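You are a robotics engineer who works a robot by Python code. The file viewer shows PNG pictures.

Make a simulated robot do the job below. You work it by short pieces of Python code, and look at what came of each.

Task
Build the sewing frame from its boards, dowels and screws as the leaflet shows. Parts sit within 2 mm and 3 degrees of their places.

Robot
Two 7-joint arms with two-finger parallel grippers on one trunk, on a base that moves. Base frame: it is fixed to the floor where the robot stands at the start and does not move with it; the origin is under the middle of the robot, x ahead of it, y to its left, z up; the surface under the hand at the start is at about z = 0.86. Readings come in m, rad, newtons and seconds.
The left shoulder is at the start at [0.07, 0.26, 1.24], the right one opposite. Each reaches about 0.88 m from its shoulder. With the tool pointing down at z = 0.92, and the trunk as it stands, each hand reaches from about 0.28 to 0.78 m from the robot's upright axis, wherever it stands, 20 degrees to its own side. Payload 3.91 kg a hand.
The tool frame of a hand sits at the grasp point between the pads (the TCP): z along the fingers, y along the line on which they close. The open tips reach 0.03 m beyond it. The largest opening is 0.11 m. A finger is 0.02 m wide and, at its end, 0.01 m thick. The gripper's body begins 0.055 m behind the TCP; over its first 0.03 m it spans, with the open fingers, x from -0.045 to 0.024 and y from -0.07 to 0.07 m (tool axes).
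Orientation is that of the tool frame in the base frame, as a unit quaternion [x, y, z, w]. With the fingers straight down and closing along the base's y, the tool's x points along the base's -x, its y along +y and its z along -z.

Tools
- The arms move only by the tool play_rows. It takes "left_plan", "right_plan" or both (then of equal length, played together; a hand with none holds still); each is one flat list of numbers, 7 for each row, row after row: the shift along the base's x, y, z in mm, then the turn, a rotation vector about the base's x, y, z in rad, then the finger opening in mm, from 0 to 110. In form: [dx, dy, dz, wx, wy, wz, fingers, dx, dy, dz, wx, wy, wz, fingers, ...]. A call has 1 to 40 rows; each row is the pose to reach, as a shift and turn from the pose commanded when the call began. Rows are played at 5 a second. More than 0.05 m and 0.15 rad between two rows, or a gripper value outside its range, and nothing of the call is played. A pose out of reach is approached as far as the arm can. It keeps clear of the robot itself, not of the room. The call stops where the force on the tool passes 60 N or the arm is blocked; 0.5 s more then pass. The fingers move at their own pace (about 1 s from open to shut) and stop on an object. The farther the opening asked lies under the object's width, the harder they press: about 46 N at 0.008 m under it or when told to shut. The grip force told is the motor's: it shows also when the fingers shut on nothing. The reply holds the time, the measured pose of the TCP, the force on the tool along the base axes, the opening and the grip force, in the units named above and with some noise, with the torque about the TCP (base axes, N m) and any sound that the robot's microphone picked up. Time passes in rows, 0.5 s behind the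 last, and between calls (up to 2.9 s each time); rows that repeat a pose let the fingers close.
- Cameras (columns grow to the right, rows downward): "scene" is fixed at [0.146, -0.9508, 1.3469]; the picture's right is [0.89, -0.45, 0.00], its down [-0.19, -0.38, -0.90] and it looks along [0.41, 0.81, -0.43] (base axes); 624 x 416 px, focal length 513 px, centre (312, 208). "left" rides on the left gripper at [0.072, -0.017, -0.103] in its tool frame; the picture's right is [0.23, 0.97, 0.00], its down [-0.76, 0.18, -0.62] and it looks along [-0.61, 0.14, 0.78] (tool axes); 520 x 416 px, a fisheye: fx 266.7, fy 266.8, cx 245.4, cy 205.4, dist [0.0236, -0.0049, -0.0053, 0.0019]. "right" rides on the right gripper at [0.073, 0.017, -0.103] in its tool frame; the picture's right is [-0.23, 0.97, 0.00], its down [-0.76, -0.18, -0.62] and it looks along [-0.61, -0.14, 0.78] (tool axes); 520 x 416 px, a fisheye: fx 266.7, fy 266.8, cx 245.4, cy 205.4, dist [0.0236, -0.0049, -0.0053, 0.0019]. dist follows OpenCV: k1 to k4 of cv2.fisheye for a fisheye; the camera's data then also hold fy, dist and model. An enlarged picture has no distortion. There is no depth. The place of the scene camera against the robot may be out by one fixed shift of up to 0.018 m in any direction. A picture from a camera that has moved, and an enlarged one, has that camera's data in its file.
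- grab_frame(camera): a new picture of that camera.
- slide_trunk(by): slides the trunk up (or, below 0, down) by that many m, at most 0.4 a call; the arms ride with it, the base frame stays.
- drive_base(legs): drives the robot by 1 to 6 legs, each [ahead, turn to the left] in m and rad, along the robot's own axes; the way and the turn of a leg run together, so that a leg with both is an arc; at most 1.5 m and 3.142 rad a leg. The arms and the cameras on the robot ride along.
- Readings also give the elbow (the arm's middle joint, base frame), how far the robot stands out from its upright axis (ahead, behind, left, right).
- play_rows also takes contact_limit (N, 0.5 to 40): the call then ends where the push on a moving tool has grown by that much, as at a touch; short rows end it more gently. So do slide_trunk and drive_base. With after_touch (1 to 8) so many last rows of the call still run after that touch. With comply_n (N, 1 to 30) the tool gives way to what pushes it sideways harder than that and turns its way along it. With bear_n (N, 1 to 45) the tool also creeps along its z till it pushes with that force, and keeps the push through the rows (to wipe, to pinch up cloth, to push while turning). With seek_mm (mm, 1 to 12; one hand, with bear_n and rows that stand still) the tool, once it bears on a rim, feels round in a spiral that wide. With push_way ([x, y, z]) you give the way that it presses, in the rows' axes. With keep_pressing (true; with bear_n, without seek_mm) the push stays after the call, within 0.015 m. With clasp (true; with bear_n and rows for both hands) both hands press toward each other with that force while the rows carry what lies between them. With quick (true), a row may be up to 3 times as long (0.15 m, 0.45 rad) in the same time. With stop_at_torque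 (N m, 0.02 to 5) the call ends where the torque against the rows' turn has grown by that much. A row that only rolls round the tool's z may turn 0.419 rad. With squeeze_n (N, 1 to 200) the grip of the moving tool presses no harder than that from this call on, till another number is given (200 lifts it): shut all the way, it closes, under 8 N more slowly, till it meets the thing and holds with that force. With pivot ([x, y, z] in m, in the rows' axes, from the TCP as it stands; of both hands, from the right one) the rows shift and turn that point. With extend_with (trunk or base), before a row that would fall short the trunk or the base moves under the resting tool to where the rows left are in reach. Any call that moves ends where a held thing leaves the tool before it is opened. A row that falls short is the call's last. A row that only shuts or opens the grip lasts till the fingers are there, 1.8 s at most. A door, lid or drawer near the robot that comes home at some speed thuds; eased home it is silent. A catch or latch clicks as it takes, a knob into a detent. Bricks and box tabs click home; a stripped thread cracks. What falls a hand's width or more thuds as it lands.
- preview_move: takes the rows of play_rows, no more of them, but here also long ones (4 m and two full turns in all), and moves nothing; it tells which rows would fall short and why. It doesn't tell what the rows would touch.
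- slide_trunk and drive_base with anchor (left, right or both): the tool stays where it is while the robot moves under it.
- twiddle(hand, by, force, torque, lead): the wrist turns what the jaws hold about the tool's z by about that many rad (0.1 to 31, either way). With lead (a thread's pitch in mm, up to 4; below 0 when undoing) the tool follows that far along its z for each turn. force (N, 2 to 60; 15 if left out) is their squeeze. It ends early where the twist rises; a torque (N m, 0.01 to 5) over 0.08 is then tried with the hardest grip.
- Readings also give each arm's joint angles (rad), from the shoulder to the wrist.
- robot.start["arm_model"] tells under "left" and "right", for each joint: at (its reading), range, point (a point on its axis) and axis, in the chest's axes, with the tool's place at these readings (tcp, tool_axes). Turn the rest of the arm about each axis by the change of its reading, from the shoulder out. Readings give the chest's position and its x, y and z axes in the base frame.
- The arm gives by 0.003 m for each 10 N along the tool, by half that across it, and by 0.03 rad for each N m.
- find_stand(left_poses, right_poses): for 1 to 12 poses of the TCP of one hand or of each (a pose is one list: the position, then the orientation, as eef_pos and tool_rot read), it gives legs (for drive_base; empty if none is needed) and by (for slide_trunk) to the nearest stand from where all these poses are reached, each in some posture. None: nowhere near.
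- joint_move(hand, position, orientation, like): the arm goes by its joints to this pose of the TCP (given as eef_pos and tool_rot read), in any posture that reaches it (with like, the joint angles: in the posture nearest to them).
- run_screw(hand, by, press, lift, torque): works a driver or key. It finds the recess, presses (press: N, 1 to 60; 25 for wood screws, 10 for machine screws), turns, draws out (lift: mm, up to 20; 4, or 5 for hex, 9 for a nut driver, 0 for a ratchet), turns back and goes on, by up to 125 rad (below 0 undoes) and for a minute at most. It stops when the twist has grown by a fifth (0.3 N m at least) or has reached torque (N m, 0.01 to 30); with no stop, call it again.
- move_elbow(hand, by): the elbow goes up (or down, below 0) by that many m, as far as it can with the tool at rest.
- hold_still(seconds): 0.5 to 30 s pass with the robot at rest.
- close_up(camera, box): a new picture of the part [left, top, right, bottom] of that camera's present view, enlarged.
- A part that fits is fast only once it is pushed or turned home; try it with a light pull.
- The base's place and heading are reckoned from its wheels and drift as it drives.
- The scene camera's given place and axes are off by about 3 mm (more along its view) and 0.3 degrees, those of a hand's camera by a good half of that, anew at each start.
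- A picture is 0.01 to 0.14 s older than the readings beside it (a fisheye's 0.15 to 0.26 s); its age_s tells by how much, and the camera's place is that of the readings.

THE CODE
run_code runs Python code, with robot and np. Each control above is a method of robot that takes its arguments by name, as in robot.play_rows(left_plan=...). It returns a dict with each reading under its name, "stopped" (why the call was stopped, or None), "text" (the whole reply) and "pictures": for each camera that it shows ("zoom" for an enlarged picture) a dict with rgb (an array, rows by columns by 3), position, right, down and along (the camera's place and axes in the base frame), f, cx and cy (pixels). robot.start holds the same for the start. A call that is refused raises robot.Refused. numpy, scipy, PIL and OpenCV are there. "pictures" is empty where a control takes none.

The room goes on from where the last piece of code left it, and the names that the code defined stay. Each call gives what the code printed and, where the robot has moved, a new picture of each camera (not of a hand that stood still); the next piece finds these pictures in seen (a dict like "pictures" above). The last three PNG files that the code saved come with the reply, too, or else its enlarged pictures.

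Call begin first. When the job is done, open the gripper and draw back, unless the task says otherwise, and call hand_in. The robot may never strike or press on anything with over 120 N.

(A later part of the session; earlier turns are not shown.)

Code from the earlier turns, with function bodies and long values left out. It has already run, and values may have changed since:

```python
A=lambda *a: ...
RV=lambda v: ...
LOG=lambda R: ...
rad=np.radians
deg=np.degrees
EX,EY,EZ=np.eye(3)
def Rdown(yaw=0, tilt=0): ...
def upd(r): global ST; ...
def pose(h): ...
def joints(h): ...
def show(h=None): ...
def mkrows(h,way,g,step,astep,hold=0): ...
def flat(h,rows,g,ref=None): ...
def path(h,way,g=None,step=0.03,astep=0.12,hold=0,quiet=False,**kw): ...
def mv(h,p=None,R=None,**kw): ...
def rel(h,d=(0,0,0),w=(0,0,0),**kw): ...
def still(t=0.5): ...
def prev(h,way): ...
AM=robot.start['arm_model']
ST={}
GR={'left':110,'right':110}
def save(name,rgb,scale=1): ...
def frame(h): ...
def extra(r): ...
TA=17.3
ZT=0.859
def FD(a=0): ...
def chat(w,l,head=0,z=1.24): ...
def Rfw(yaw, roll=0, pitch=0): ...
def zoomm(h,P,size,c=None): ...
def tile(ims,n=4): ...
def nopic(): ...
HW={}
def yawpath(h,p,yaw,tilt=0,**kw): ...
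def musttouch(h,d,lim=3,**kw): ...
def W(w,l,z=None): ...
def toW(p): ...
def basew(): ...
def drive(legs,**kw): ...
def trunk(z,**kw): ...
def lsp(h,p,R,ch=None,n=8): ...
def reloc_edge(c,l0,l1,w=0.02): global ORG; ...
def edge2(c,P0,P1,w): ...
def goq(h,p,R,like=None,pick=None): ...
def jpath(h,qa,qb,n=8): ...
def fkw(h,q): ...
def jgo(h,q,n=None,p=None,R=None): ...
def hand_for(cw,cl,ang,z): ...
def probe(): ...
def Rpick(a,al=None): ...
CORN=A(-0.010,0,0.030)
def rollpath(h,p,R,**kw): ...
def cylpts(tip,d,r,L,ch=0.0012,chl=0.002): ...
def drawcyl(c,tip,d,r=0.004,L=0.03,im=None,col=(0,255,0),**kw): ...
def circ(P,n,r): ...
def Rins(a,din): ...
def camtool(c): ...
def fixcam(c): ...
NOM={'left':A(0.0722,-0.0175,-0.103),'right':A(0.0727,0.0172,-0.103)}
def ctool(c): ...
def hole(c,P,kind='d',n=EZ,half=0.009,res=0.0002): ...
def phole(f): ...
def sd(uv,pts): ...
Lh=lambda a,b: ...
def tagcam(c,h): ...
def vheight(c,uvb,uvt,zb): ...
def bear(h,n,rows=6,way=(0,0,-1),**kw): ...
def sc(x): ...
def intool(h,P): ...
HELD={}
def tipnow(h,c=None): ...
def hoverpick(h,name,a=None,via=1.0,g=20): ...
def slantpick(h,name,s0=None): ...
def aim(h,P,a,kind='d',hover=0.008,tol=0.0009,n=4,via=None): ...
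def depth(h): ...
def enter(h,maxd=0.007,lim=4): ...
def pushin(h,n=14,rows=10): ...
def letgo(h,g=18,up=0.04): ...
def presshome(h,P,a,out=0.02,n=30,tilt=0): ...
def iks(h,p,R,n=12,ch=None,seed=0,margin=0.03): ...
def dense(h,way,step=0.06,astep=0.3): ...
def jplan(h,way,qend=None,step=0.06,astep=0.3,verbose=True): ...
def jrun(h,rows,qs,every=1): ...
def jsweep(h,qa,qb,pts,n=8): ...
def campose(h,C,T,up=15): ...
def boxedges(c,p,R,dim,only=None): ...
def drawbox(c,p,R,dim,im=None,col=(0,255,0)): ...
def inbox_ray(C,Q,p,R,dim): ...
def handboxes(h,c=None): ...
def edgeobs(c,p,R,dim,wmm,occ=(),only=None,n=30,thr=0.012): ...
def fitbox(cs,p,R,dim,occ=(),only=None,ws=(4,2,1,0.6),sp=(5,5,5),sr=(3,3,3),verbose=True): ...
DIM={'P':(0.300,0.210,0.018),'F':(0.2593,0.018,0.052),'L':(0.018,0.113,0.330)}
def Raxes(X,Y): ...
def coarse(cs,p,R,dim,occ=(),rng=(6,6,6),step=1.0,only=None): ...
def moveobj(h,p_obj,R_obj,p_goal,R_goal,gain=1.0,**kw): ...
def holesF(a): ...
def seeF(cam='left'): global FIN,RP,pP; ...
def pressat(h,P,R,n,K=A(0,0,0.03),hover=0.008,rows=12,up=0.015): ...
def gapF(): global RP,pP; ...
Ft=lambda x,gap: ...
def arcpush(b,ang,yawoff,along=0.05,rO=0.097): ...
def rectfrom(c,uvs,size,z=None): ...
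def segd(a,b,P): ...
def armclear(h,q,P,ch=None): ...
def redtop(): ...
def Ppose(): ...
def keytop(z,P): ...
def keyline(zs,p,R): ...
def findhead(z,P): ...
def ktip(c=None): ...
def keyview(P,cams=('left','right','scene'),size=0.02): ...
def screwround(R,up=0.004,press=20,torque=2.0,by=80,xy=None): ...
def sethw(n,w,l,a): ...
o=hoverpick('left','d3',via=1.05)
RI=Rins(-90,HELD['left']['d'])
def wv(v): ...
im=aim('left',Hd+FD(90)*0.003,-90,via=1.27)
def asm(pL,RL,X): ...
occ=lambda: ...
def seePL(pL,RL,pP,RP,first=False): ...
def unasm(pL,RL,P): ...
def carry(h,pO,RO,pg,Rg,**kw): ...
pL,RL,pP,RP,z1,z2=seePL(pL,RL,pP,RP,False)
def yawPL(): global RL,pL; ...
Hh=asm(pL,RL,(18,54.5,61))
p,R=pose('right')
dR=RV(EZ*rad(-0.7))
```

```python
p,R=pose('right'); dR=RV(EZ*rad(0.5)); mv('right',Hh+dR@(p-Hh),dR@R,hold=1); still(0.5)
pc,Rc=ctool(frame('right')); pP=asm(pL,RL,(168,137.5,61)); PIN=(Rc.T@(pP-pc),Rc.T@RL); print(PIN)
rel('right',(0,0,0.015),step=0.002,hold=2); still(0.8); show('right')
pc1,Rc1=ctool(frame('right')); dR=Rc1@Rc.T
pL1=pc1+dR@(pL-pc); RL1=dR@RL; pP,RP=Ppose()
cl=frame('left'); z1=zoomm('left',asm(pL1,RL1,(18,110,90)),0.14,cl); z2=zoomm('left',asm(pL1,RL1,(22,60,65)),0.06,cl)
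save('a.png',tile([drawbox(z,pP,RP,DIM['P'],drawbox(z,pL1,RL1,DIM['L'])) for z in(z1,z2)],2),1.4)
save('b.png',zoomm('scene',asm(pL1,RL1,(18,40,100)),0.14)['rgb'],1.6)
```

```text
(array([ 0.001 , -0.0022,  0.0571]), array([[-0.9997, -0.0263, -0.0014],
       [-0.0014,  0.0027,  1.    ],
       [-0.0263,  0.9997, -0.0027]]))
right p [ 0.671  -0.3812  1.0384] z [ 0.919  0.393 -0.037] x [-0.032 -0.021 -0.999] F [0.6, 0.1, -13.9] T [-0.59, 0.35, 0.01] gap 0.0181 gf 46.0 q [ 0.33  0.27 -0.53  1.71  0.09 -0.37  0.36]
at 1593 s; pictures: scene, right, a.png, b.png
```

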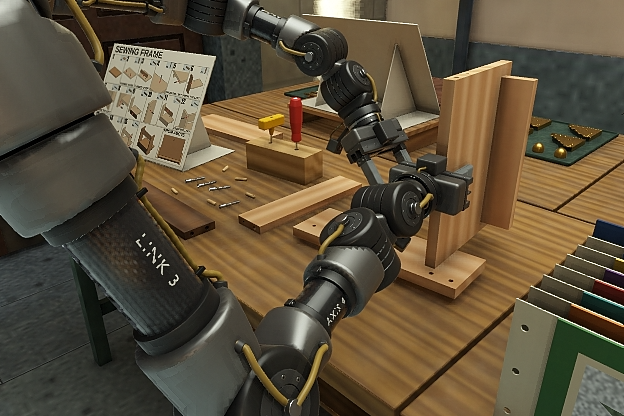

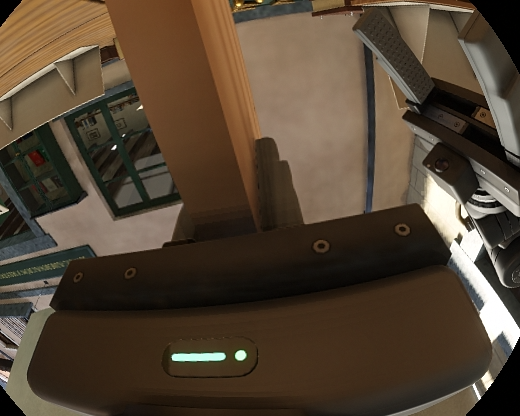

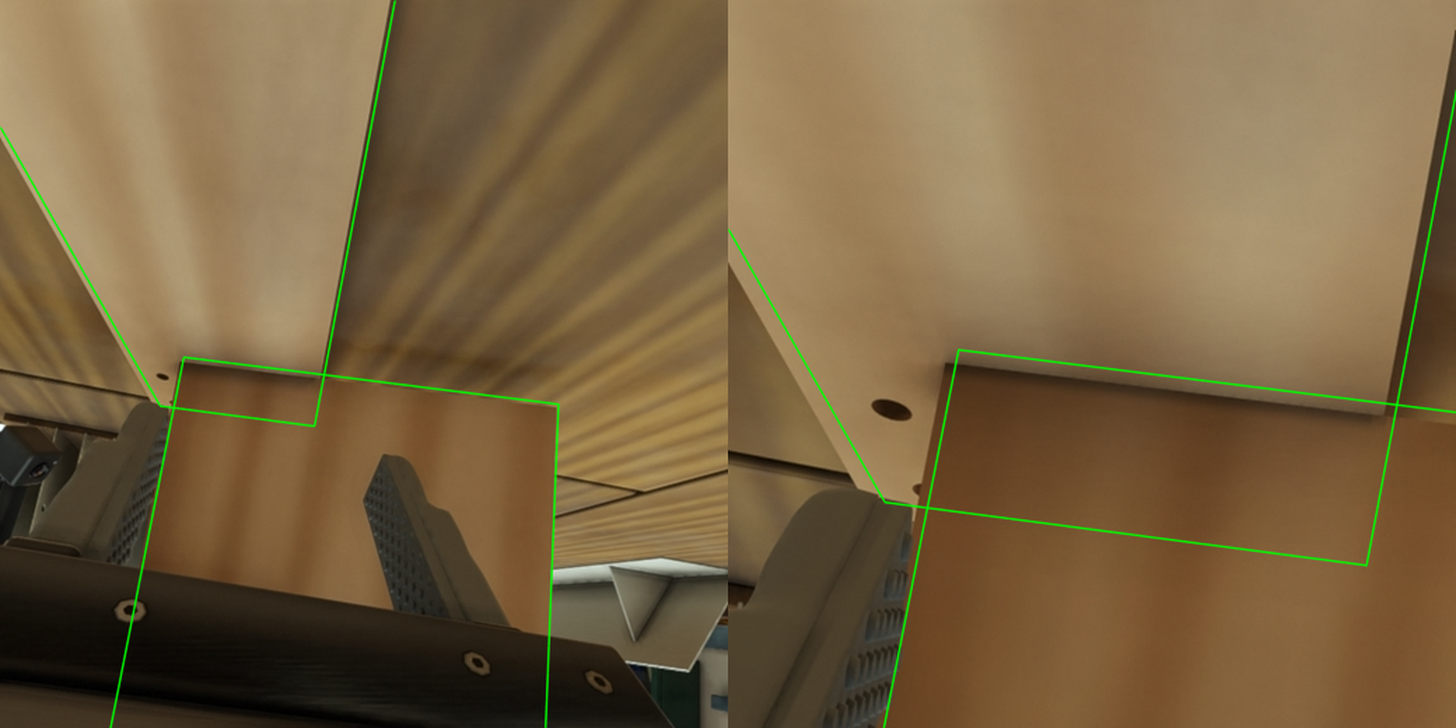

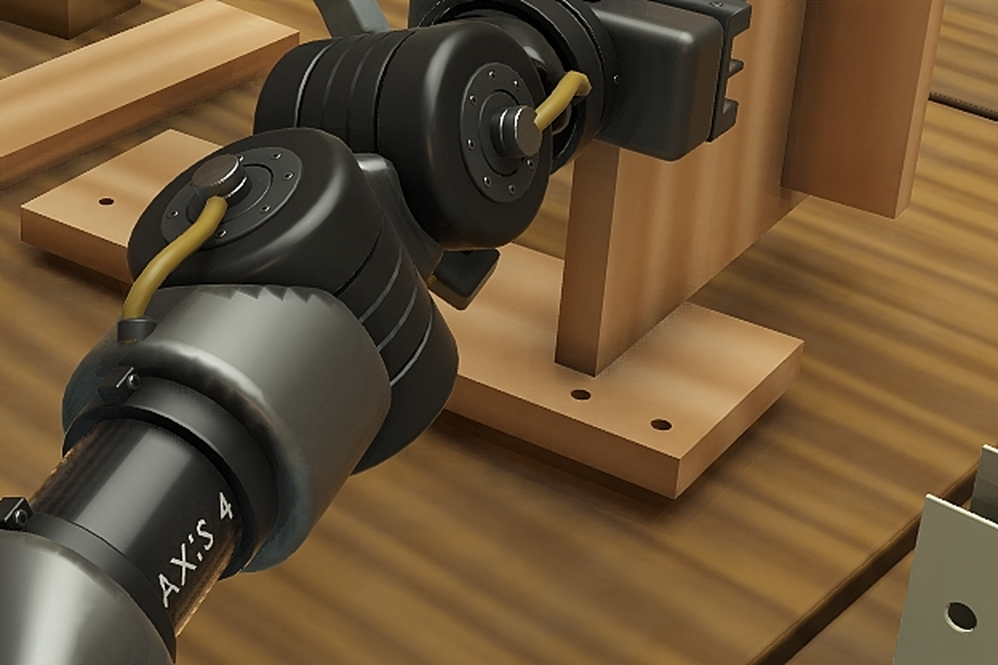

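```python
p,R=pose('left'); path('left',[(p+FD(90)*0.08+EZ*0.08,R),(W(0.40,-0.05,1.15),Rdown(TA-80,20))],g=20)
path('right',[(W(0.52,-0.56,1.075),None),(W(0.38,-0.52,1.075),Rfw(6,180,1.5))],step=0.015)
trunk(1.42,anchor='right')
way=[(W(0.38,-0.52,1.075),Rfw(5,r,1)) for r in(150,120,90,60,30)]+[(W(0.35,-0.46,1.06),Rfw(2,0,-1))]
print(prev('right',way))
for wp in way[:3]:
    mv('right',*wp,astep=0.05,hold=1); print(ST['right_finger_gap'],ST['right_grasp_force'],ST['right_wrist_torque'],joints('right').round(2))
    if ST['right_finger_gap']>0.0195: break
```

```text
trunk  1.4202
every row is in reach
0.0181 45.8 [-0.88, 0.23, 0.0] [-0.08  0.24 -0.53  1.96  0.22 -0.24  0.63]
0.0181 46.4 [-0.96, 0.23, 0.01] [-0.11  0.19 -0.46  1.96  0.15 -0.23  1.13]
0.0181 45.6 [-0.89, 0.27, 0.02] [-0.14  0.14 -0.38  1.96  0.07 -0.23  1.64]
at 1610 s; pictures: scene, right, left
```

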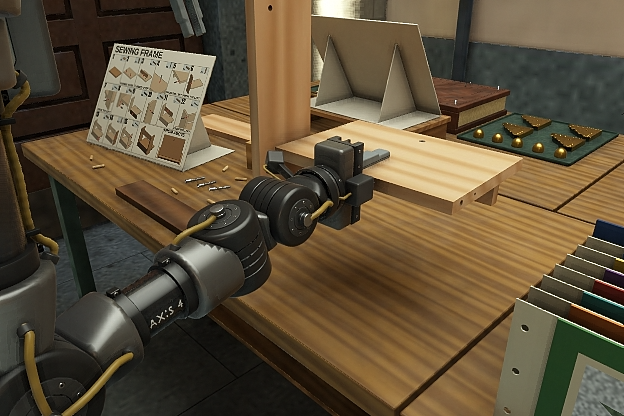

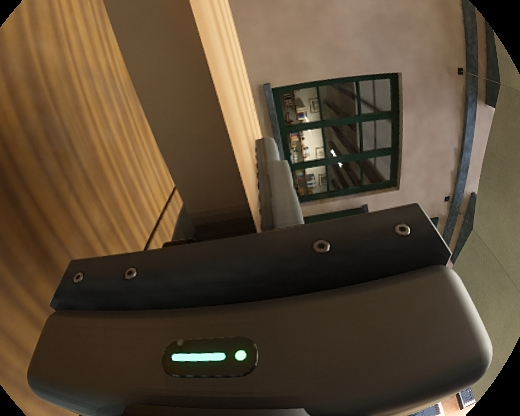

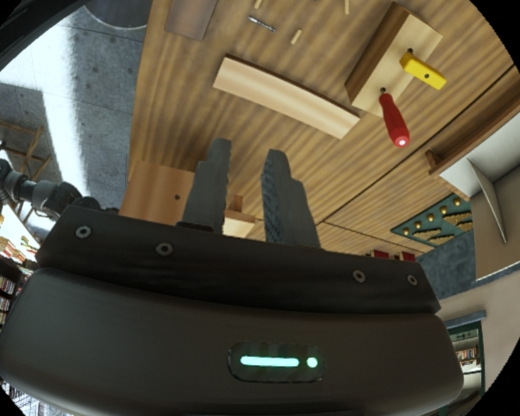

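```python
way=[(W(0.37,-0.49,1.075),Rfw(4,60,1)),(W(0.36,-0.46,1.075),Rfw(3,30,0)),(W(0.345,-0.45,1.05),Rfw(2,0,-1))]
for wp in way:
    mv('right',*wp,astep=0.05,hold=1); print(ST['right_finger_gap'],ST['right_grasp_force'],ST['right_wrist_torque'],joints('right').round(2))
still(0.6)
def Lfrom(pP,RP): return pP+RP@A(-0.159,-0.081,0.104),RP
pP,RP=Ppose()
p,R=campose('left',W(0.40,-0.08,1.26),W(0.40,-0.45,1.08),up=17); print(prev('left',[(p,R)])); mv('left',p,R,g=70,hold=1); still(0.6)
cl=frame('left'); zl=zoomm('left',pP+EZ*0.01,0.19,cl)
p2=coarse([zl],pP,RP,DIM['P'],occ(),rng=(8,8,8),step=1.6)
p2,R2=fitbox([zl],p2,RP,DIM['P'],occ()+[(*Lfrom(p2,RP),DIM['L'])])
print(toW(p2),[wv(R2[:,i]).round(3) for i in range(3)])
save('a.png',drawbox(zl,*Lfrom(p2,R2),DIM['L'],drawbox(zl,p2,R2,DIM['P'])),1.7)
```

```text
0.0181 46.0 [-0.58, 0.4, -0.01] [-0.2   0.03 -0.38  1.98  0.06 -0.22  2.04]
0.0181 46.3 [-0.22, 0.66, 0.02] [-0.26 -0.09 -0.36  1.98  0.03 -0.18  2.44]
0.0181 45.6 [0.18, 0.69, 0.01] [-0.33 -0.15 -0.3   1.91 -0.03 -0.05  2.9 ]
every row is in reach
  coarse [-0.  -3.2 -4.8] 4.42
  fit shift [ 0.1  0.1 -0.3] turn [ 0.19 -0.37  0.14] 0-1-1:40/67 0+1-1:69/90 1-1-1:43/43 1-1+1:54/68 1+1-1:6/43 2-1+1:4/8
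[ 0.403  -0.4493  1.047 ] [array([-0.004, -0.003, -1.   ]), array([ 1.   ,  0.03 , -0.004]), array([ 0.03 , -1.   ,  0.003])]
at 1622 s; pictures: scene, right, left, a.png
```

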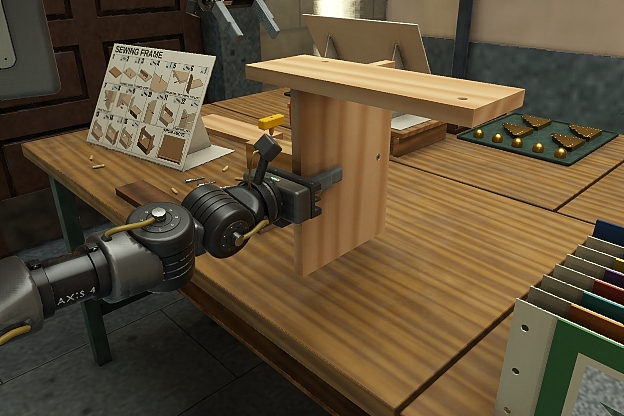

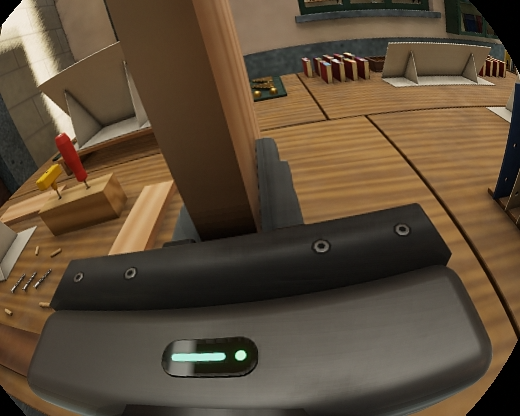

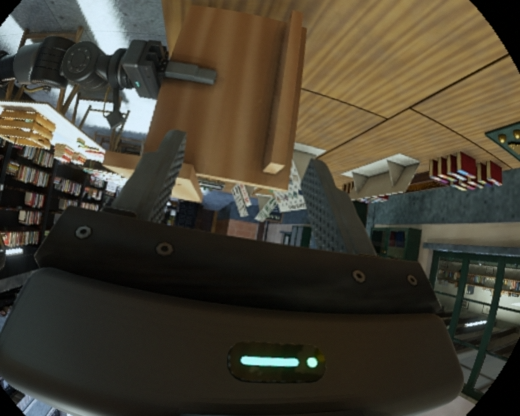

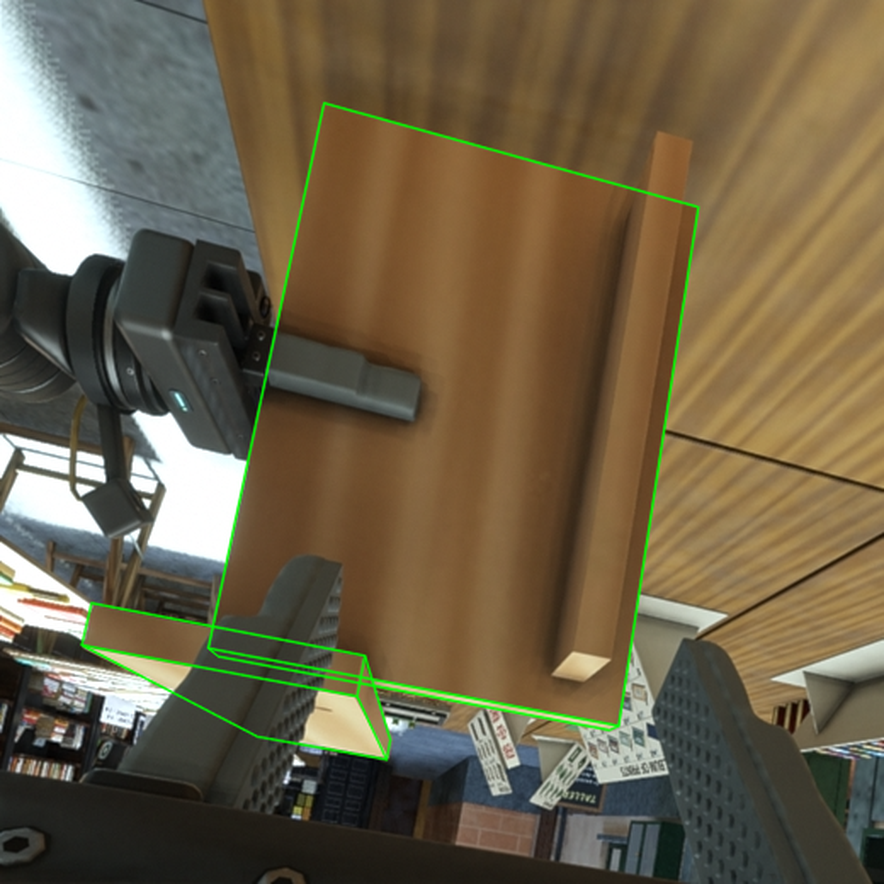

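```python
RG=Raxes(-EZ,FD(1.7))
p2,R2=carry('right',p2,R2,A(p2[0],p2[1],ZT+0.15+0.008),RG,step=0.01,hold=1)
z0=pose('right')[0][2]
musttouch('right',(0,0,-0.02),5,step=0.001); bear('right',13,6); still(0.5); show('right'); p2=p2+EZ*(pose('right')[0][2]-z0); print(toW(p2))
pP,RP=p2,R2; pL,RL=Lfrom(pP,RP)
Hs=asm(pL,RL,(0,90.5,61)); print(toW(Hs))
p,R=campose('left',Hs+EZ*0.16+FD(90)*0.0001,Hs,up=20); print(toW(p))
R=Rdown(TA-90,-20); p=Hs+EZ*0.17-R@NOM['left']; print(toW(p),prev('left',[(p+FD(90)*0.1+EZ*0.02,R),(p,R)]))
```

```text
right p [ 0.4682 -0.3188  1.0115] z [0.944 0.329 0.037] x [-0.036 -0.009  0.999] F [5.3, 2.6, 1.1] T [0.43, 0.0, -0.14] gap 0.0181 gf 46.0 q [-0.31 -0.14 -0.29  1.76 -0.05  0.1   2.92]
[ 0.4025 -0.4489  1.01  ]
[ 0.3552 -0.4501  1.1779]
[ 0.3727 -0.4827  1.2164]
[ 0.3727 -0.4827  1.2264] left hand would fall short: row 2 (row 2: the arm would meet the robot's body; short by 0.068 m and 0.0 rad; no clear posture reaches the last pose from here; it does with the tool turned by [-0.244, -0.087, 0.0] rad about the base axes; with extend_with the robot looks for a place from which the rows are in reach)
at 1628 s; pictures: scene, right
```

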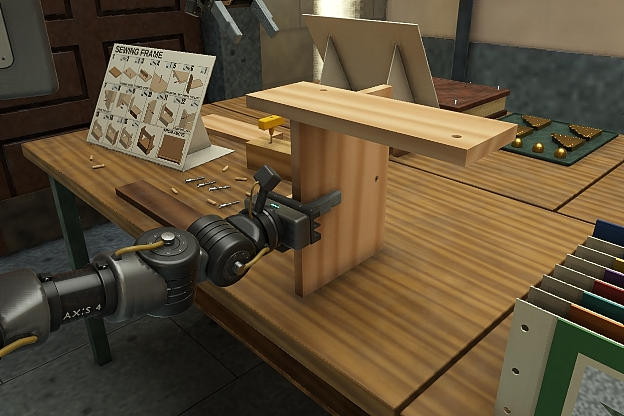

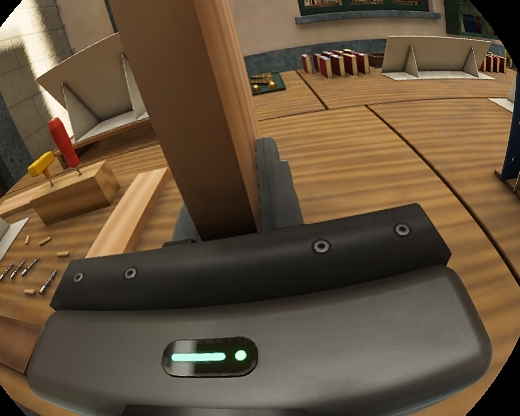

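```python
rel('right',(0.0013,0.0005,0),hold=1); still(0.5); print(ST['right_mean force'],ST['right_wrist_torque'])
R=Rdown(TA+90,-15); p=Hs+EZ*0.18-R@NOM['left']; print(toW(p))
lsp('left',p,R)
yawpath('left',W(0.38,-0.22,1.29),TA-130,g=20); yawpath('left',W(0.38,-0.28,1.29),TA-200); yawpath('left',W(0.37,-0.33,1.28),TA-270)
print(prev('left',[(p,R)])); mv('left',p,R,hold=1); still(0.6); show('left')
c=frame('left'); z=zoomm('left',Hs,0.012,c); f=hole(z,Hs,'c'); phole(f); print(toW(c['position'])); save('a.png',z['rgb'],1.5)
```

```text
[-1.56, -2.07, 1.43] [0.17, 0.42, 0.04]
[ 0.3377 -0.407   1.2397]
[ 2.03  0.1  -1.91  1.95 -0.9   0.18 -0.99] m 0.5 elbow [ 0.38 -0.12  1.58]
every row is in reach
left p [ 0.4483 -0.2802  1.2396] z [ 0.077 -0.25  -0.965] x [ 0.293 -0.92   0.262] F [0.3, 0.2, 0.2] T [-0.04, 0.01, 0.02] gap 0.0197 gf 0.2 q [ 2.06  0.1  -1.95  1.96 -0.85  0.18 -0.98]
hole [ 0.3529 -0.4499  1.1779] by size [ 0.3529 -0.4499  1.1774] dia 10.828 score 0.99 res 0.002
[ 0.3528 -0.4493  1.3578]
at 1640 s; pictures: scene, left, a.png
```

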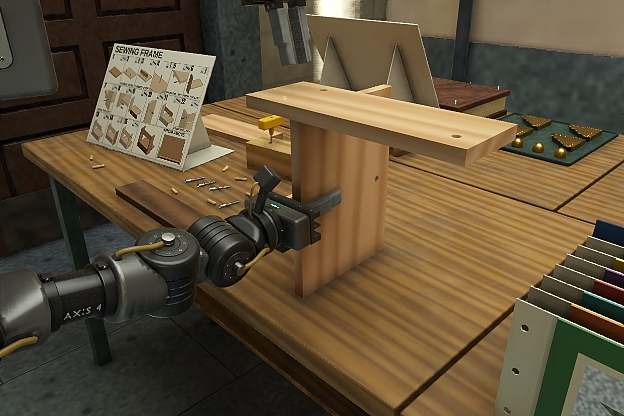

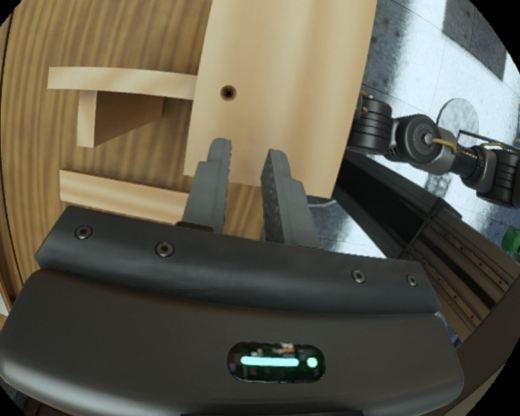

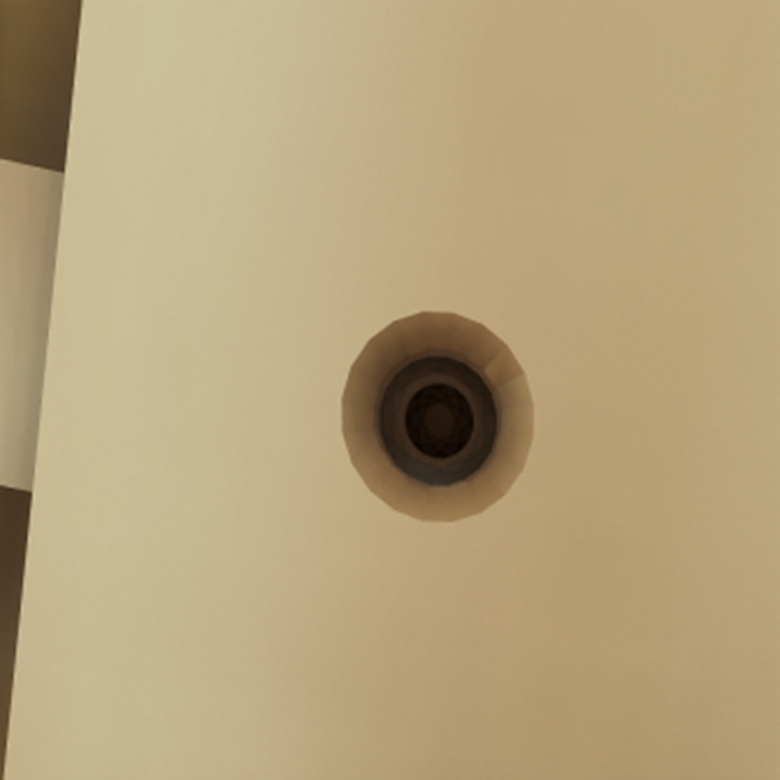

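```python
Hs=f['p'].copy()
path('left',[(W(0.36,-0.33,1.28),Rdown(TA+90)),(W(0.40,-0.14,1.25),Rdown(TA+130)),(W(0.40,-0.10,1.10),Rdown(TA+174))])
o=hoverpick('left','s2',via=1.02); save('a.png',o['im']); show('left')
```

```text
[left] left hand out of reach, approached as far as the arm can: row 6 (row 6: joint 3, 5 at its end (1 is at the shoulder); short by 0.005 m and 0.052 rad)
Traceback (most recent call last):
  File "code170", line 3, in <module>
    o=hoverpick('left','s2',via=1.02); save('a.png',o['im']); show('left')
Short: left hand out of reach, approached as far as the arm can: row 6 (row 6: joint 3, 5 at its end (1 is at the shoulder); short by 0.005 m and 0.052 rad)
at 1646 s; pictures: scene, right, left
```

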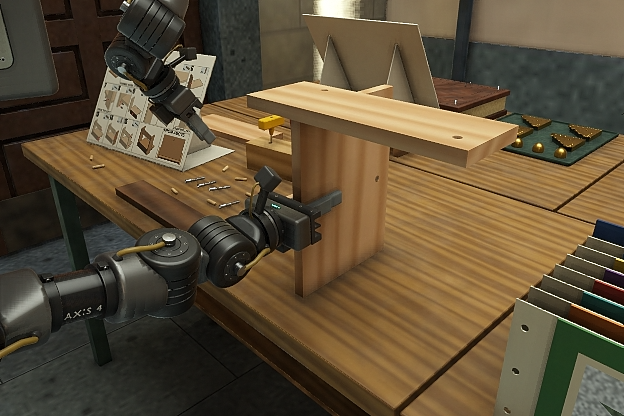

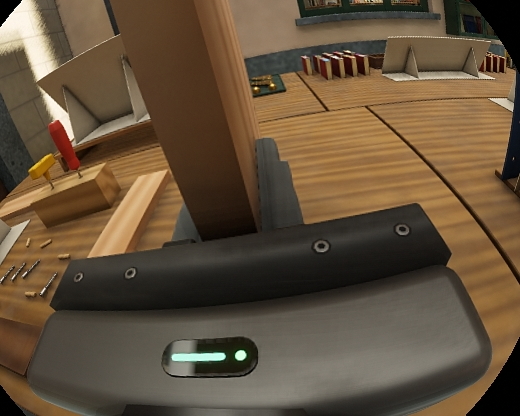

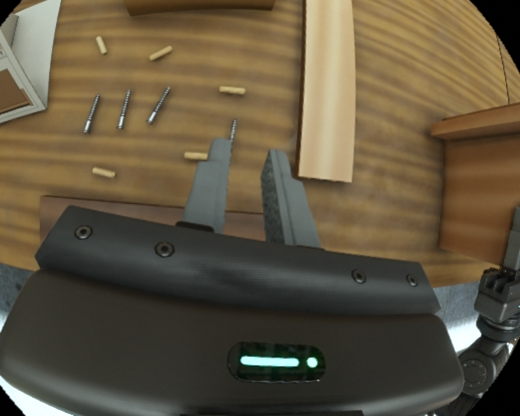

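```python
show('left'); print(A(AM['left']['range']).round(2), toW(A(ST['left_elbow'])))
for n in ('s2','s1','s4'):
    o=HW[n]; R=Rpick(o['a']); p=o['p']-o['d']*0.013-R@CORN; p[2]-=0.004
    print(n,prev('left',[(p+EZ*0.04,R),(p,R)])); lsp('left',p,R)
```

```text
left p [0.382  0.0248 1.0428] z [ 0.558  0.113 -0.822] x [0.806 0.161 0.57 ] F [-0.7, 0.0, -0.3] T [-0.03, -0.01, -0.01] gap 0.0197 gf 0.1 q [ 1.57  0.29 -2.57  2.44 -1.45 -1.18  0.98]
[[-1.15  2.97]
 [-0.4   2.57]
 [-2.57  2.57]
 [ 0.03  2.51]
 [-1.47  1.47]
 [-2.01  2.01]
 [-3.    3.  ]] [ 0.4228 -0.0441  1.3916]
s2 left hand would fall short: row 1, 2 (row 1: joint 3, 5 at its end (1 is at the shoulder); short by 0.108 m and 0.244 rad; another posture of the arm reaches the last pose; with extend_with the robot looks for a place from which the rows are in reach)
[ 0.12  0.71 -1.26  1.83  0.92 -0.85 -2.47] m 0.54 elbow [0.14 0.16 1.12]
[-0.3  -0.31  0.38  1.87 -0.16 -0.64  2.91] m 0.09 elbow [-0.06 -0.13  1.07]
s1 left hand would fall short: row 1, 2 (row 1: the arm can't take that pose from this posture; short by 0.136 m and 0.332 rad; another posture of the arm reaches the last pose; with extend_with the robot looks for a place from which the rows are in reach)
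[ 0.15  1.04 -1.19  1.74  0.38 -0.43 -2.1 ] m 0.77 elbow [0.16 0.25 1.21]
[ 0.19 -0.25  1.36  1.63 -1.31 -0.91  2.88] m 0.12 elbow [ 0.1  -0.12  1.06]
s4 left hand would fall short: row 1, 2 (row 1: the arm can't take that pose from this posture; short by 0.139 m and 0.209 rad; another posture of the arm reaches the last pose; with extend_with the robot looks for a place from which the rows are in reach)
[ 0.03  0.99 -1.11  1.79  0.59 -0.65 -2.09] m 0.73 elbow [0.14 0.24 1.19]
[ 0.06 -0.33  1.2   1.76 -0.9  -0.79  2.89] m 0.07 elbow [ 0.05 -0.14  1.06]
at 1646 s; pictures: scene, right
```

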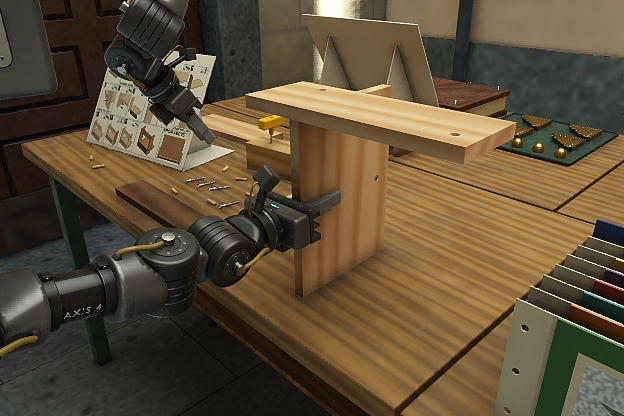

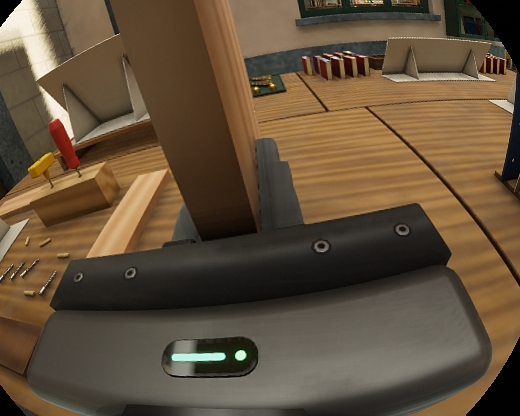

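```python
p,R=pose('left'); mv('left',W(0.44,-0.10,1.07),R)
r=upd(robot.move_elbow(hand='left',by=-0.2)); print(extra(r)); show('left'); print(toW(A(ST['left_elbow'])))
o=HW['s2']; R=Rpick(o['a']); p=o['p']-o['d']*0.013-R@CORN; p[2]-=0.004
print(prev('left',[(p+EZ*0.1,R),(p,R)]))
```

```text
left hand out of reach, approached as far as the arm can: row 1
left p [0.4528 0.0404 1.0705] z [ 0.557  0.115 -0.823] x [0.807 0.16  0.568] F [0.6, 0.3, 0.7] T [0.0, 0.02, 0.02] gap 0.0197 gf 0.0 q [ 1.3   0.81 -1.72  2.26 -1.44 -0.96  0.01]
[0.3667 0.1364 1.3418]
left hand would fall short: row 2 (row 2: joint 3, 5 at its end (1 is at the shoulder); short by 0.026 m and 0.0 rad; another posture of the arm reaches the last pose; with extend_with the robot looks for a place from which the rows are in reach)
at 1648 s; pictures: scene, right, left
```

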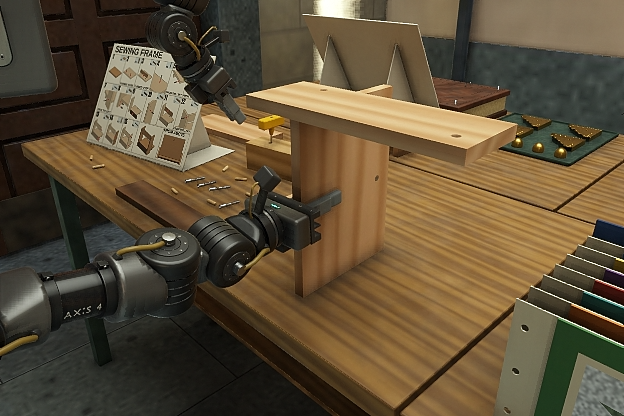

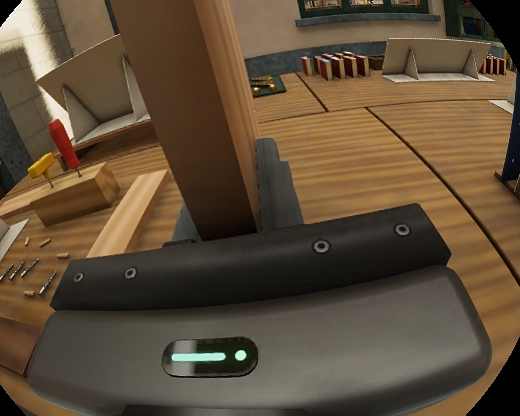

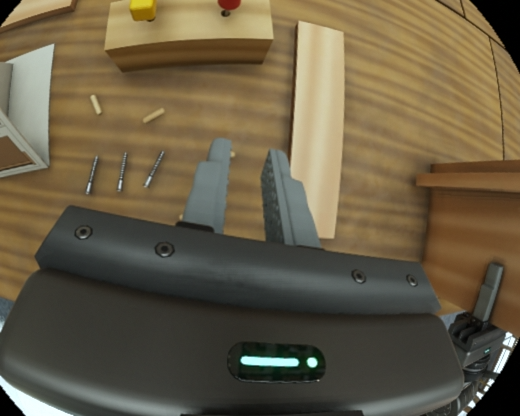

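```python
wp=(W(0.53,-0.18,1.04),Rpick(-12)); print(prev('left',[wp])); mv('left',*wp); show('left')
r=upd(robot.move_elbow(hand='left',by=-0.15)); print(extra(r)); show('left'); print(toW(A(ST['left_elbow'])))
print(prev('left',[(p+EZ*0.1,R),(p,R)]))
```

```text
every row is in reach
left p [ 0.5669 -0.006   1.0421] z [ 0.765  0.08  -0.639] x [0.636 0.066 0.769] F [0.0, -0.2, 0.5] T [-0.03, 0.0, -0.01] gap 0.0197 gf 0.1 q [ 1.22  0.75 -1.84  1.93 -0.38 -1.13 -1.  ]

left p [ 0.5658 -0.0071  1.0419] z [ 0.763  0.075 -0.642] x [0.638 0.066 0.767] F [0.6, 0.0, 0.0] T [-0.03, 0.06, -0.03] gap 0.0197 gf 0.1 q [ 0.49  0.68 -0.88  1.93 -0.18 -1.19 -1.9 ]
[0.2549 0.1296 1.1543]
every row is in reach
at 1652 s; pictures: scene, left
```

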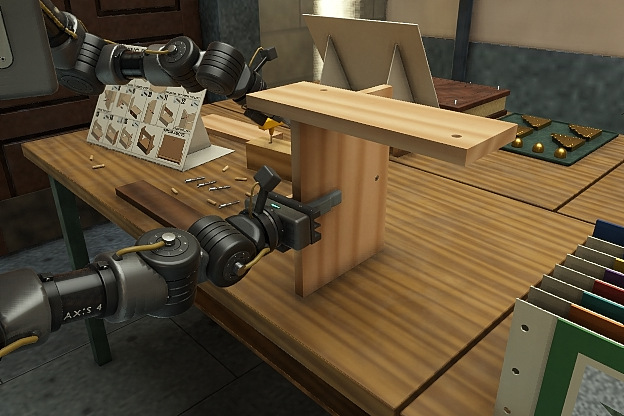

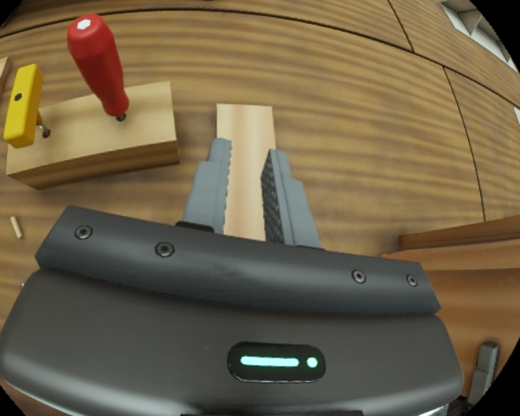

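```python
o=hoverpick('left','s2',via=1.0,g=17); save('a.png',o['im']); show('left')
```

```text
s2 [ 0.421  -0.1018  0.863 ] -5.0 0.19
left p [0.3686 0.02   0.9304] z [ 0.75   0.153 -0.643] x [0.631 0.126 0.765] F [0.7, 0.0, 0.4] T [0.01, 0.03, 0.02] gap 0.0165 gf 0.0 q [ 1.06  0.51 -2.31  2.05 -1.19 -1.69  0.36]
at 1658 s; pictures: scene, left, a.png
```

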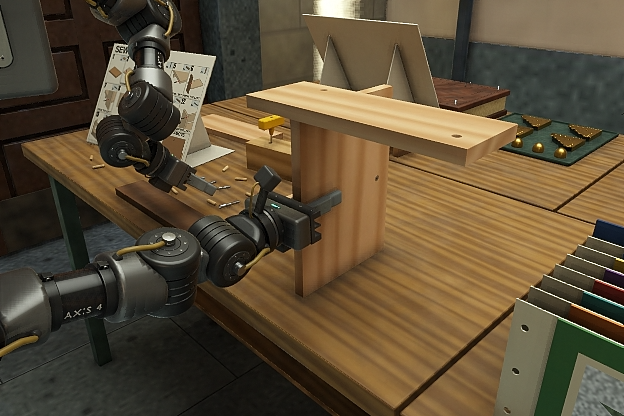

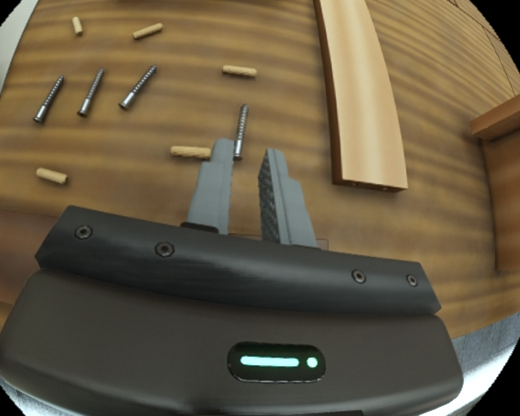

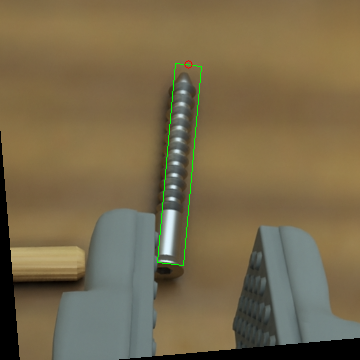

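```python
im=slantpick('left','s2'); save('b.png',im)
RI=Rins(-90,HELD['left']['d'])
way=[(W(0.46,-0.14,1.05),Rpick(-15,40)),(W(0.46,-0.16,1.15),Rdown(TA-186)),(W(0.42,-0.2,1.26),Rdown(TA-130,10)),(W(0.37,-0.28,1.29),RI)]
print(prev('left',way))
```

```text
[left] left hand out of reach, approached as far as the arm can: row 1 (row 1: joint 3, 5 at its end (1 is at the shoulder); short by 0.005 m and 0.0 rad)
Traceback (most recent call last):
  File "code175", line 1, in <module>
    im=slantpick('left','s2'); save('b.png',im)
Short: left hand out of reach, approached as far as the arm can: row 1 (row 1: joint 3, 5 at its end (1 is at the shoulder); short by 0.005 m and 0.0 rad)
at 1660 s; pictures: scene, left
```

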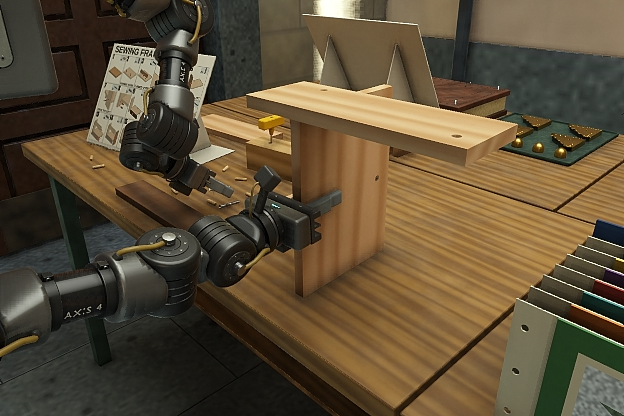

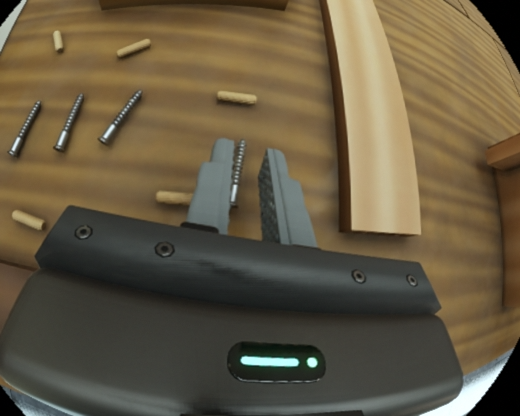

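```python
rel('left',(0.01,0,0.05)); show('left')
r=upd(robot.move_elbow(hand='left',by=-0.15)); print(extra(r)); show('left'); print(toW(A(ST['left_elbow'])))
o=HW['s2']; R=Rpick(o['a']); p=o['p']-o['d']*0.013-R@CORN; p[2]-=0.004
print(prev('left',[(p+EZ*0.03,R),(p,R)]))
for cz in (1.42,1.36,1.30):
    ch=chat(*basew()[0],basew()[1],cz); print(cz); lsp('left',p,R,ch,10)
```

```text
left p [0.4183 0.0288 0.963 ] z [ 0.755  0.168 -0.634] x [0.619 0.136 0.773] F [0.6, -0.2, 0.1] T [0.01, 0.03, 0.01] gap 0.0165 gf 0.0 q [ 1.21  0.5  -2.31  2.06 -1.3  -1.56  0.46]
left hand out of reach, approached as far as the arm can: row 1
left p [0.4169 0.0287 0.9644] z [ 0.754  0.166 -0.636] x [0.621 0.137 0.772] F [0.7, 0.1, -0.1] T [-0.04, 0.02, 0.0] gap 0.0165 gf 0.1 q [ 1.15  0.52 -2.21  2.05 -1.46 -1.58  0.54]
[0.3769 0.0436 1.2608]
left hand would fall short: row 2 (row 2: joint 3, 5 at its end (1 is at the shoulder); short by 0.028 m and 0.0 rad; another posture of the arm reaches the last pose; with extend_with the robot looks for a place from which the rows are in reach)
1.42
[ 0.14  0.7  -1.26  1.82  0.92 -0.87 -2.45] m 0.55 elbow [0.14 0.16 1.12]
[-0.28 -0.3   0.36  1.86 -0.12 -0.65  2.9 ] m 0.1 elbow [-0.06 -0.12  1.06]
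1.36
[ 0.15  0.74 -1.24  2.03  1.08 -0.99 -2.68] m 0.32 elbow [0.15 0.17 1.06]
[ 1.21  0.43 -2.42  2.01 -1.28 -1.56  0.57] m 0.15 elbow [0.39 0.01 1.21]
[-0.3  -0.3   0.3   2.06 -0.08 -0.84  2.91] m 0.09 elbow [-0.06 -0.12  1.  ]
1.3
[ 1.2   0.71 -2.12  2.23 -1.01 -1.57 -0.05] m 0.28 elbow [0.36 0.11 1.17]
[-0.3  -0.21  0.15  2.24  0.12 -1.03  2.89] m 0.11 elbow [-0.06 -0.1   0.94]
at 1662 s; pictures: scene, left
```

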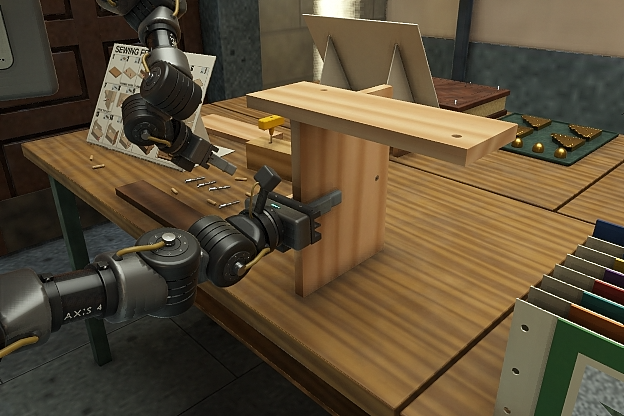

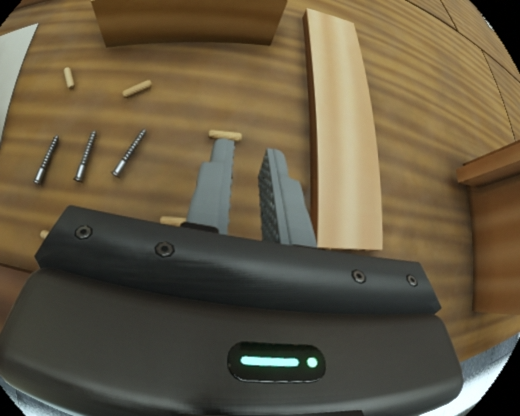

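```python
trunk(1.335,anchor='both'); show()
o=hoverpick('left','s2',via=0.95,g=17)
print(prev('left',[(p+EZ*0.03,R),(p,R)]))
im=slantpick('left','s2'); save('b.png',im)
```

```text
trunk right hand out of reach, approached as far as the arm can: row 1 1.405
left p [0.4172 0.0281 0.9631] z [ 0.755  0.168 -0.634] x [0.619 0.136 0.773] F [-1.1, -0.2, -0.1] T [-0.03, -0.02, 0.01] gap 0.0165 gf 0.1 q [ 1.12  0.61 -2.09  2.11 -1.4  -1.59  0.35]
right p [ 0.4692 -0.3192  1.0114] z [0.944 0.329 0.04 ] x [-0.038 -0.012  0.999] F [-1.4, -1.8, 1.0] T [0.35, 0.09, 0.07] gap 0.0181 gf 46.2 q [-0.31 -0.15 -0.29  1.81 -0.05  0.05  2.91]
s2 [ 0.421 -0.104  0.863] -5.0 0.18
left hand would fall short: row 2 (row 2: joint 3, 5 at its end (1 is at the shoulder); short by 0.011 m and 0.0 rad; another posture of the arm reaches the last pose; with extend_with the robot looks for a place from which the rows are in reach)
  [left] left hand out of reach, approached as far as the arm can: row 4 (row 4: joint 3, 5 at its end (1 is at the shoulder); short by 0.004 m and 0.0 rad)
Traceback (most recent call last):
  File "code177", line 4, in <module>
    im=slantpick('left','s2'); save('b.png',im)
Short: left hand out of reach, approached as far as the arm can: row 4 (row 4: joint 3, 5 at its end (1 is at the shoulder); short by 0.004 m and 0.0 rad)
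at 1667 s; pictures: scene, left, 1570_zoom.png
```

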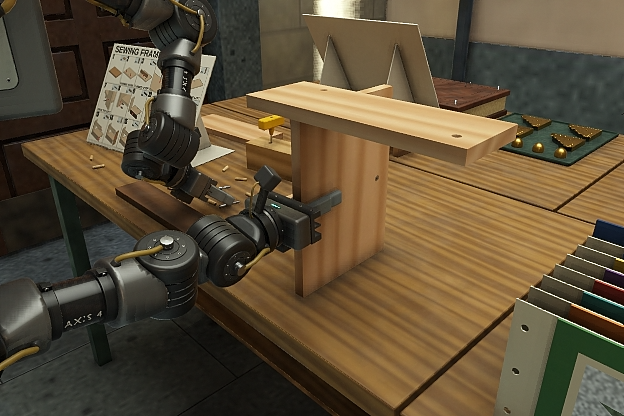

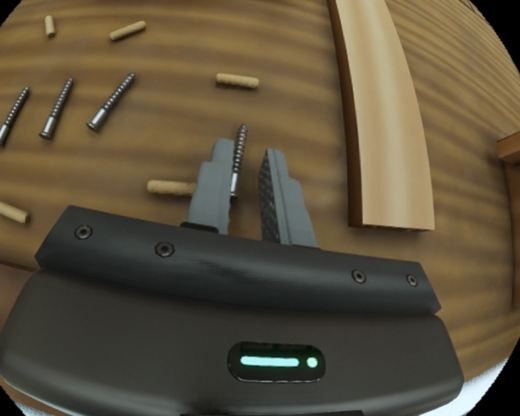

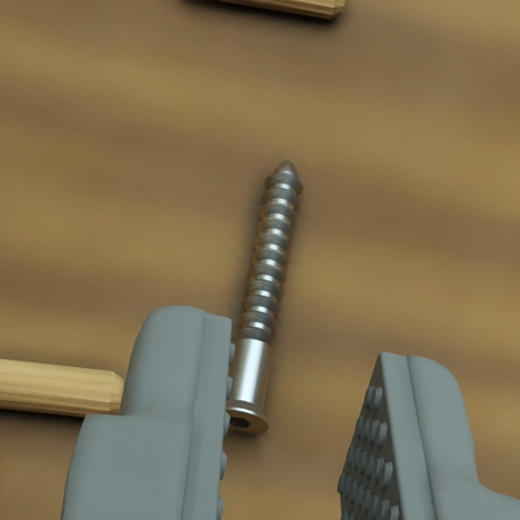

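```python
rel('left',(0.02,0,0.09)); drive([(-0.09,0)],anchor='right'); show()
print(prev('left',[(p+EZ*0.06,R),(p,R)]))
```

```text
drive cut short: leg 1 (array([-0.1008, -0.2735]), -14.16, 1.4039)
left p [0.4123 0.025  0.986 ] z [ 0.745  0.167 -0.646] x [0.631 0.139 0.763] F [0.5, 0.8, 0.4] T [-0.01, 0.02, 0.0] gap 0.0165 gf 0.0 q [ 1.14  0.7  -2.01  2.18 -1.2  -1.54  0.06]
right p [ 0.4694 -0.3191  1.0114] z [0.943 0.33  0.04 ] x [-0.038 -0.011  0.999] F [-0.6, -0.9, 0.6] T [0.41, -0.21, -0.09] gap 0.0181 gf 45.7 q [-0.28 -0.15 -0.28  1.79 -0.05  0.05  2.92]
left hand would fall short: row 2 (row 2: joint 3, 5 at its end (1 is at the shoulder); short by 0.027 m and 0.0 rad; another posture of the arm reaches the last pose; with extend_with the robot looks for a place from which the rows are in reach)
at 1670 s; pictures: scene, left
```

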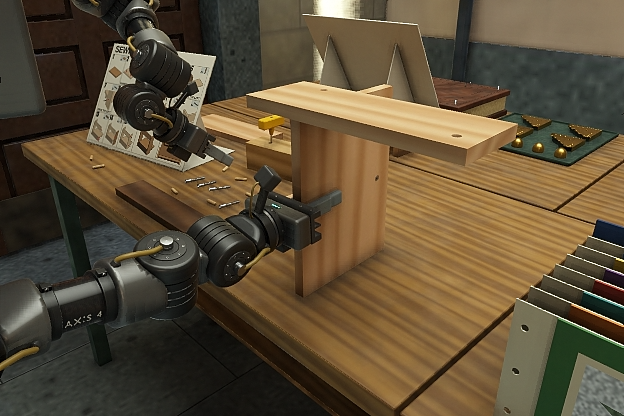

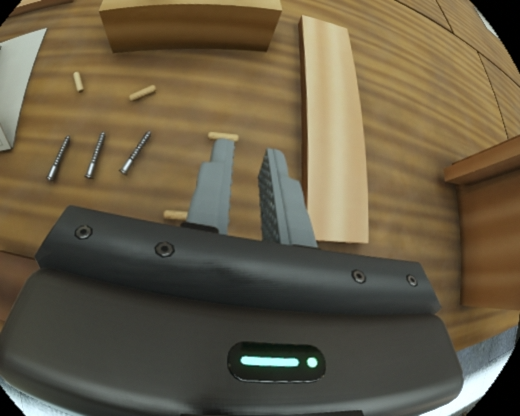

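```python
mv('left',W(0.46,-0.13,1.03)); mv('left',W(0.53,-0.18,1.04),Rpick(-12))
r=upd(robot.move_elbow(hand='left',by=-0.2)); print(extra(r)); show('left'); print(toW(A(ST['left_elbow'])))
def prevrows(h,way,step=0.03,astep=0.12):
    rows=mkrows(h,way,GR[h],step,astep); return robot.preview_move(**{h+'_plan':flat(h,rows[:40],GR[h])})['text']
o=HW['s2']; R=Rpick(o['a']); p=o['p']-o['d']*0.013-R@CORN; p[2]-=0.004
print(prevrows('left',[(p+EZ*0.05,R),(p,R)]))
```

```text
left p [ 0.5633 -0.006   1.0397] z [ 0.763  0.08  -0.641] x [0.638 0.064 0.767] F [0.4, -0.8, -0.2] T [-0.02, 0.03, 0.01] gap 0.0165 gf 0.2 q [ 0.58  0.69 -0.92  1.93 -0.36 -1.21 -1.7 ]
[0.2619 0.1304 1.1599]
every row is in reach
at 1674 s; pictures: scene, left
```

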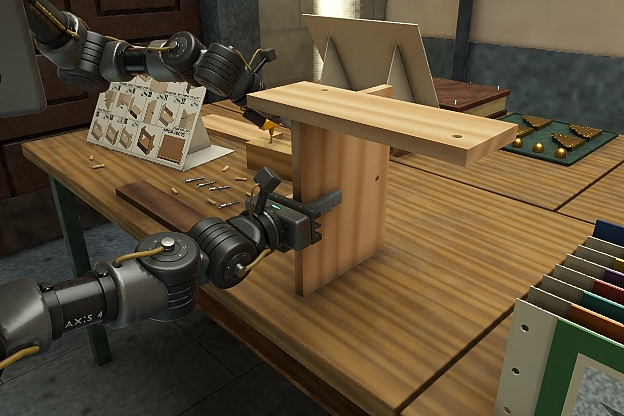

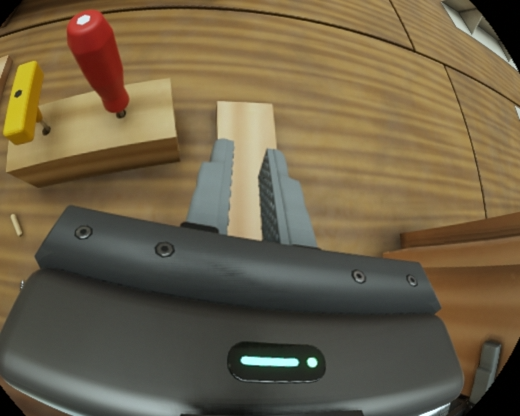

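```python
r=upd(robot.move_elbow(hand='left',by=-0.05)); print(extra(r),joints('left').round(2),toW(A(ST['left_elbow'])))
mv('left',p+EZ*0.06+FD()*0.04,R); print(joints('left').round(2),toW(A(ST['left_elbow'])))
mv('left',p+EZ*0.04-FD()*0.01,R); print(joints('left').round(2),toW(A(ST['left_elbow'])))
print(prevrows('left',[(p,R)],step=0.006))
```

```text
[ 0.39  0.56 -0.65  1.93 -0.21 -1.23 -2.09] [0.2203 0.1049 1.1094]
[ 0.27  0.78 -1.2   1.98  0.78 -1.06 -2.41] [0.1746 0.1789 1.1306]
[ 0.17  0.71 -1.28  2.    1.12 -0.99 -2.7 ] [0.1436 0.1647 1.1073]
every row is in reach
at 1678 s; pictures: scene, left
```

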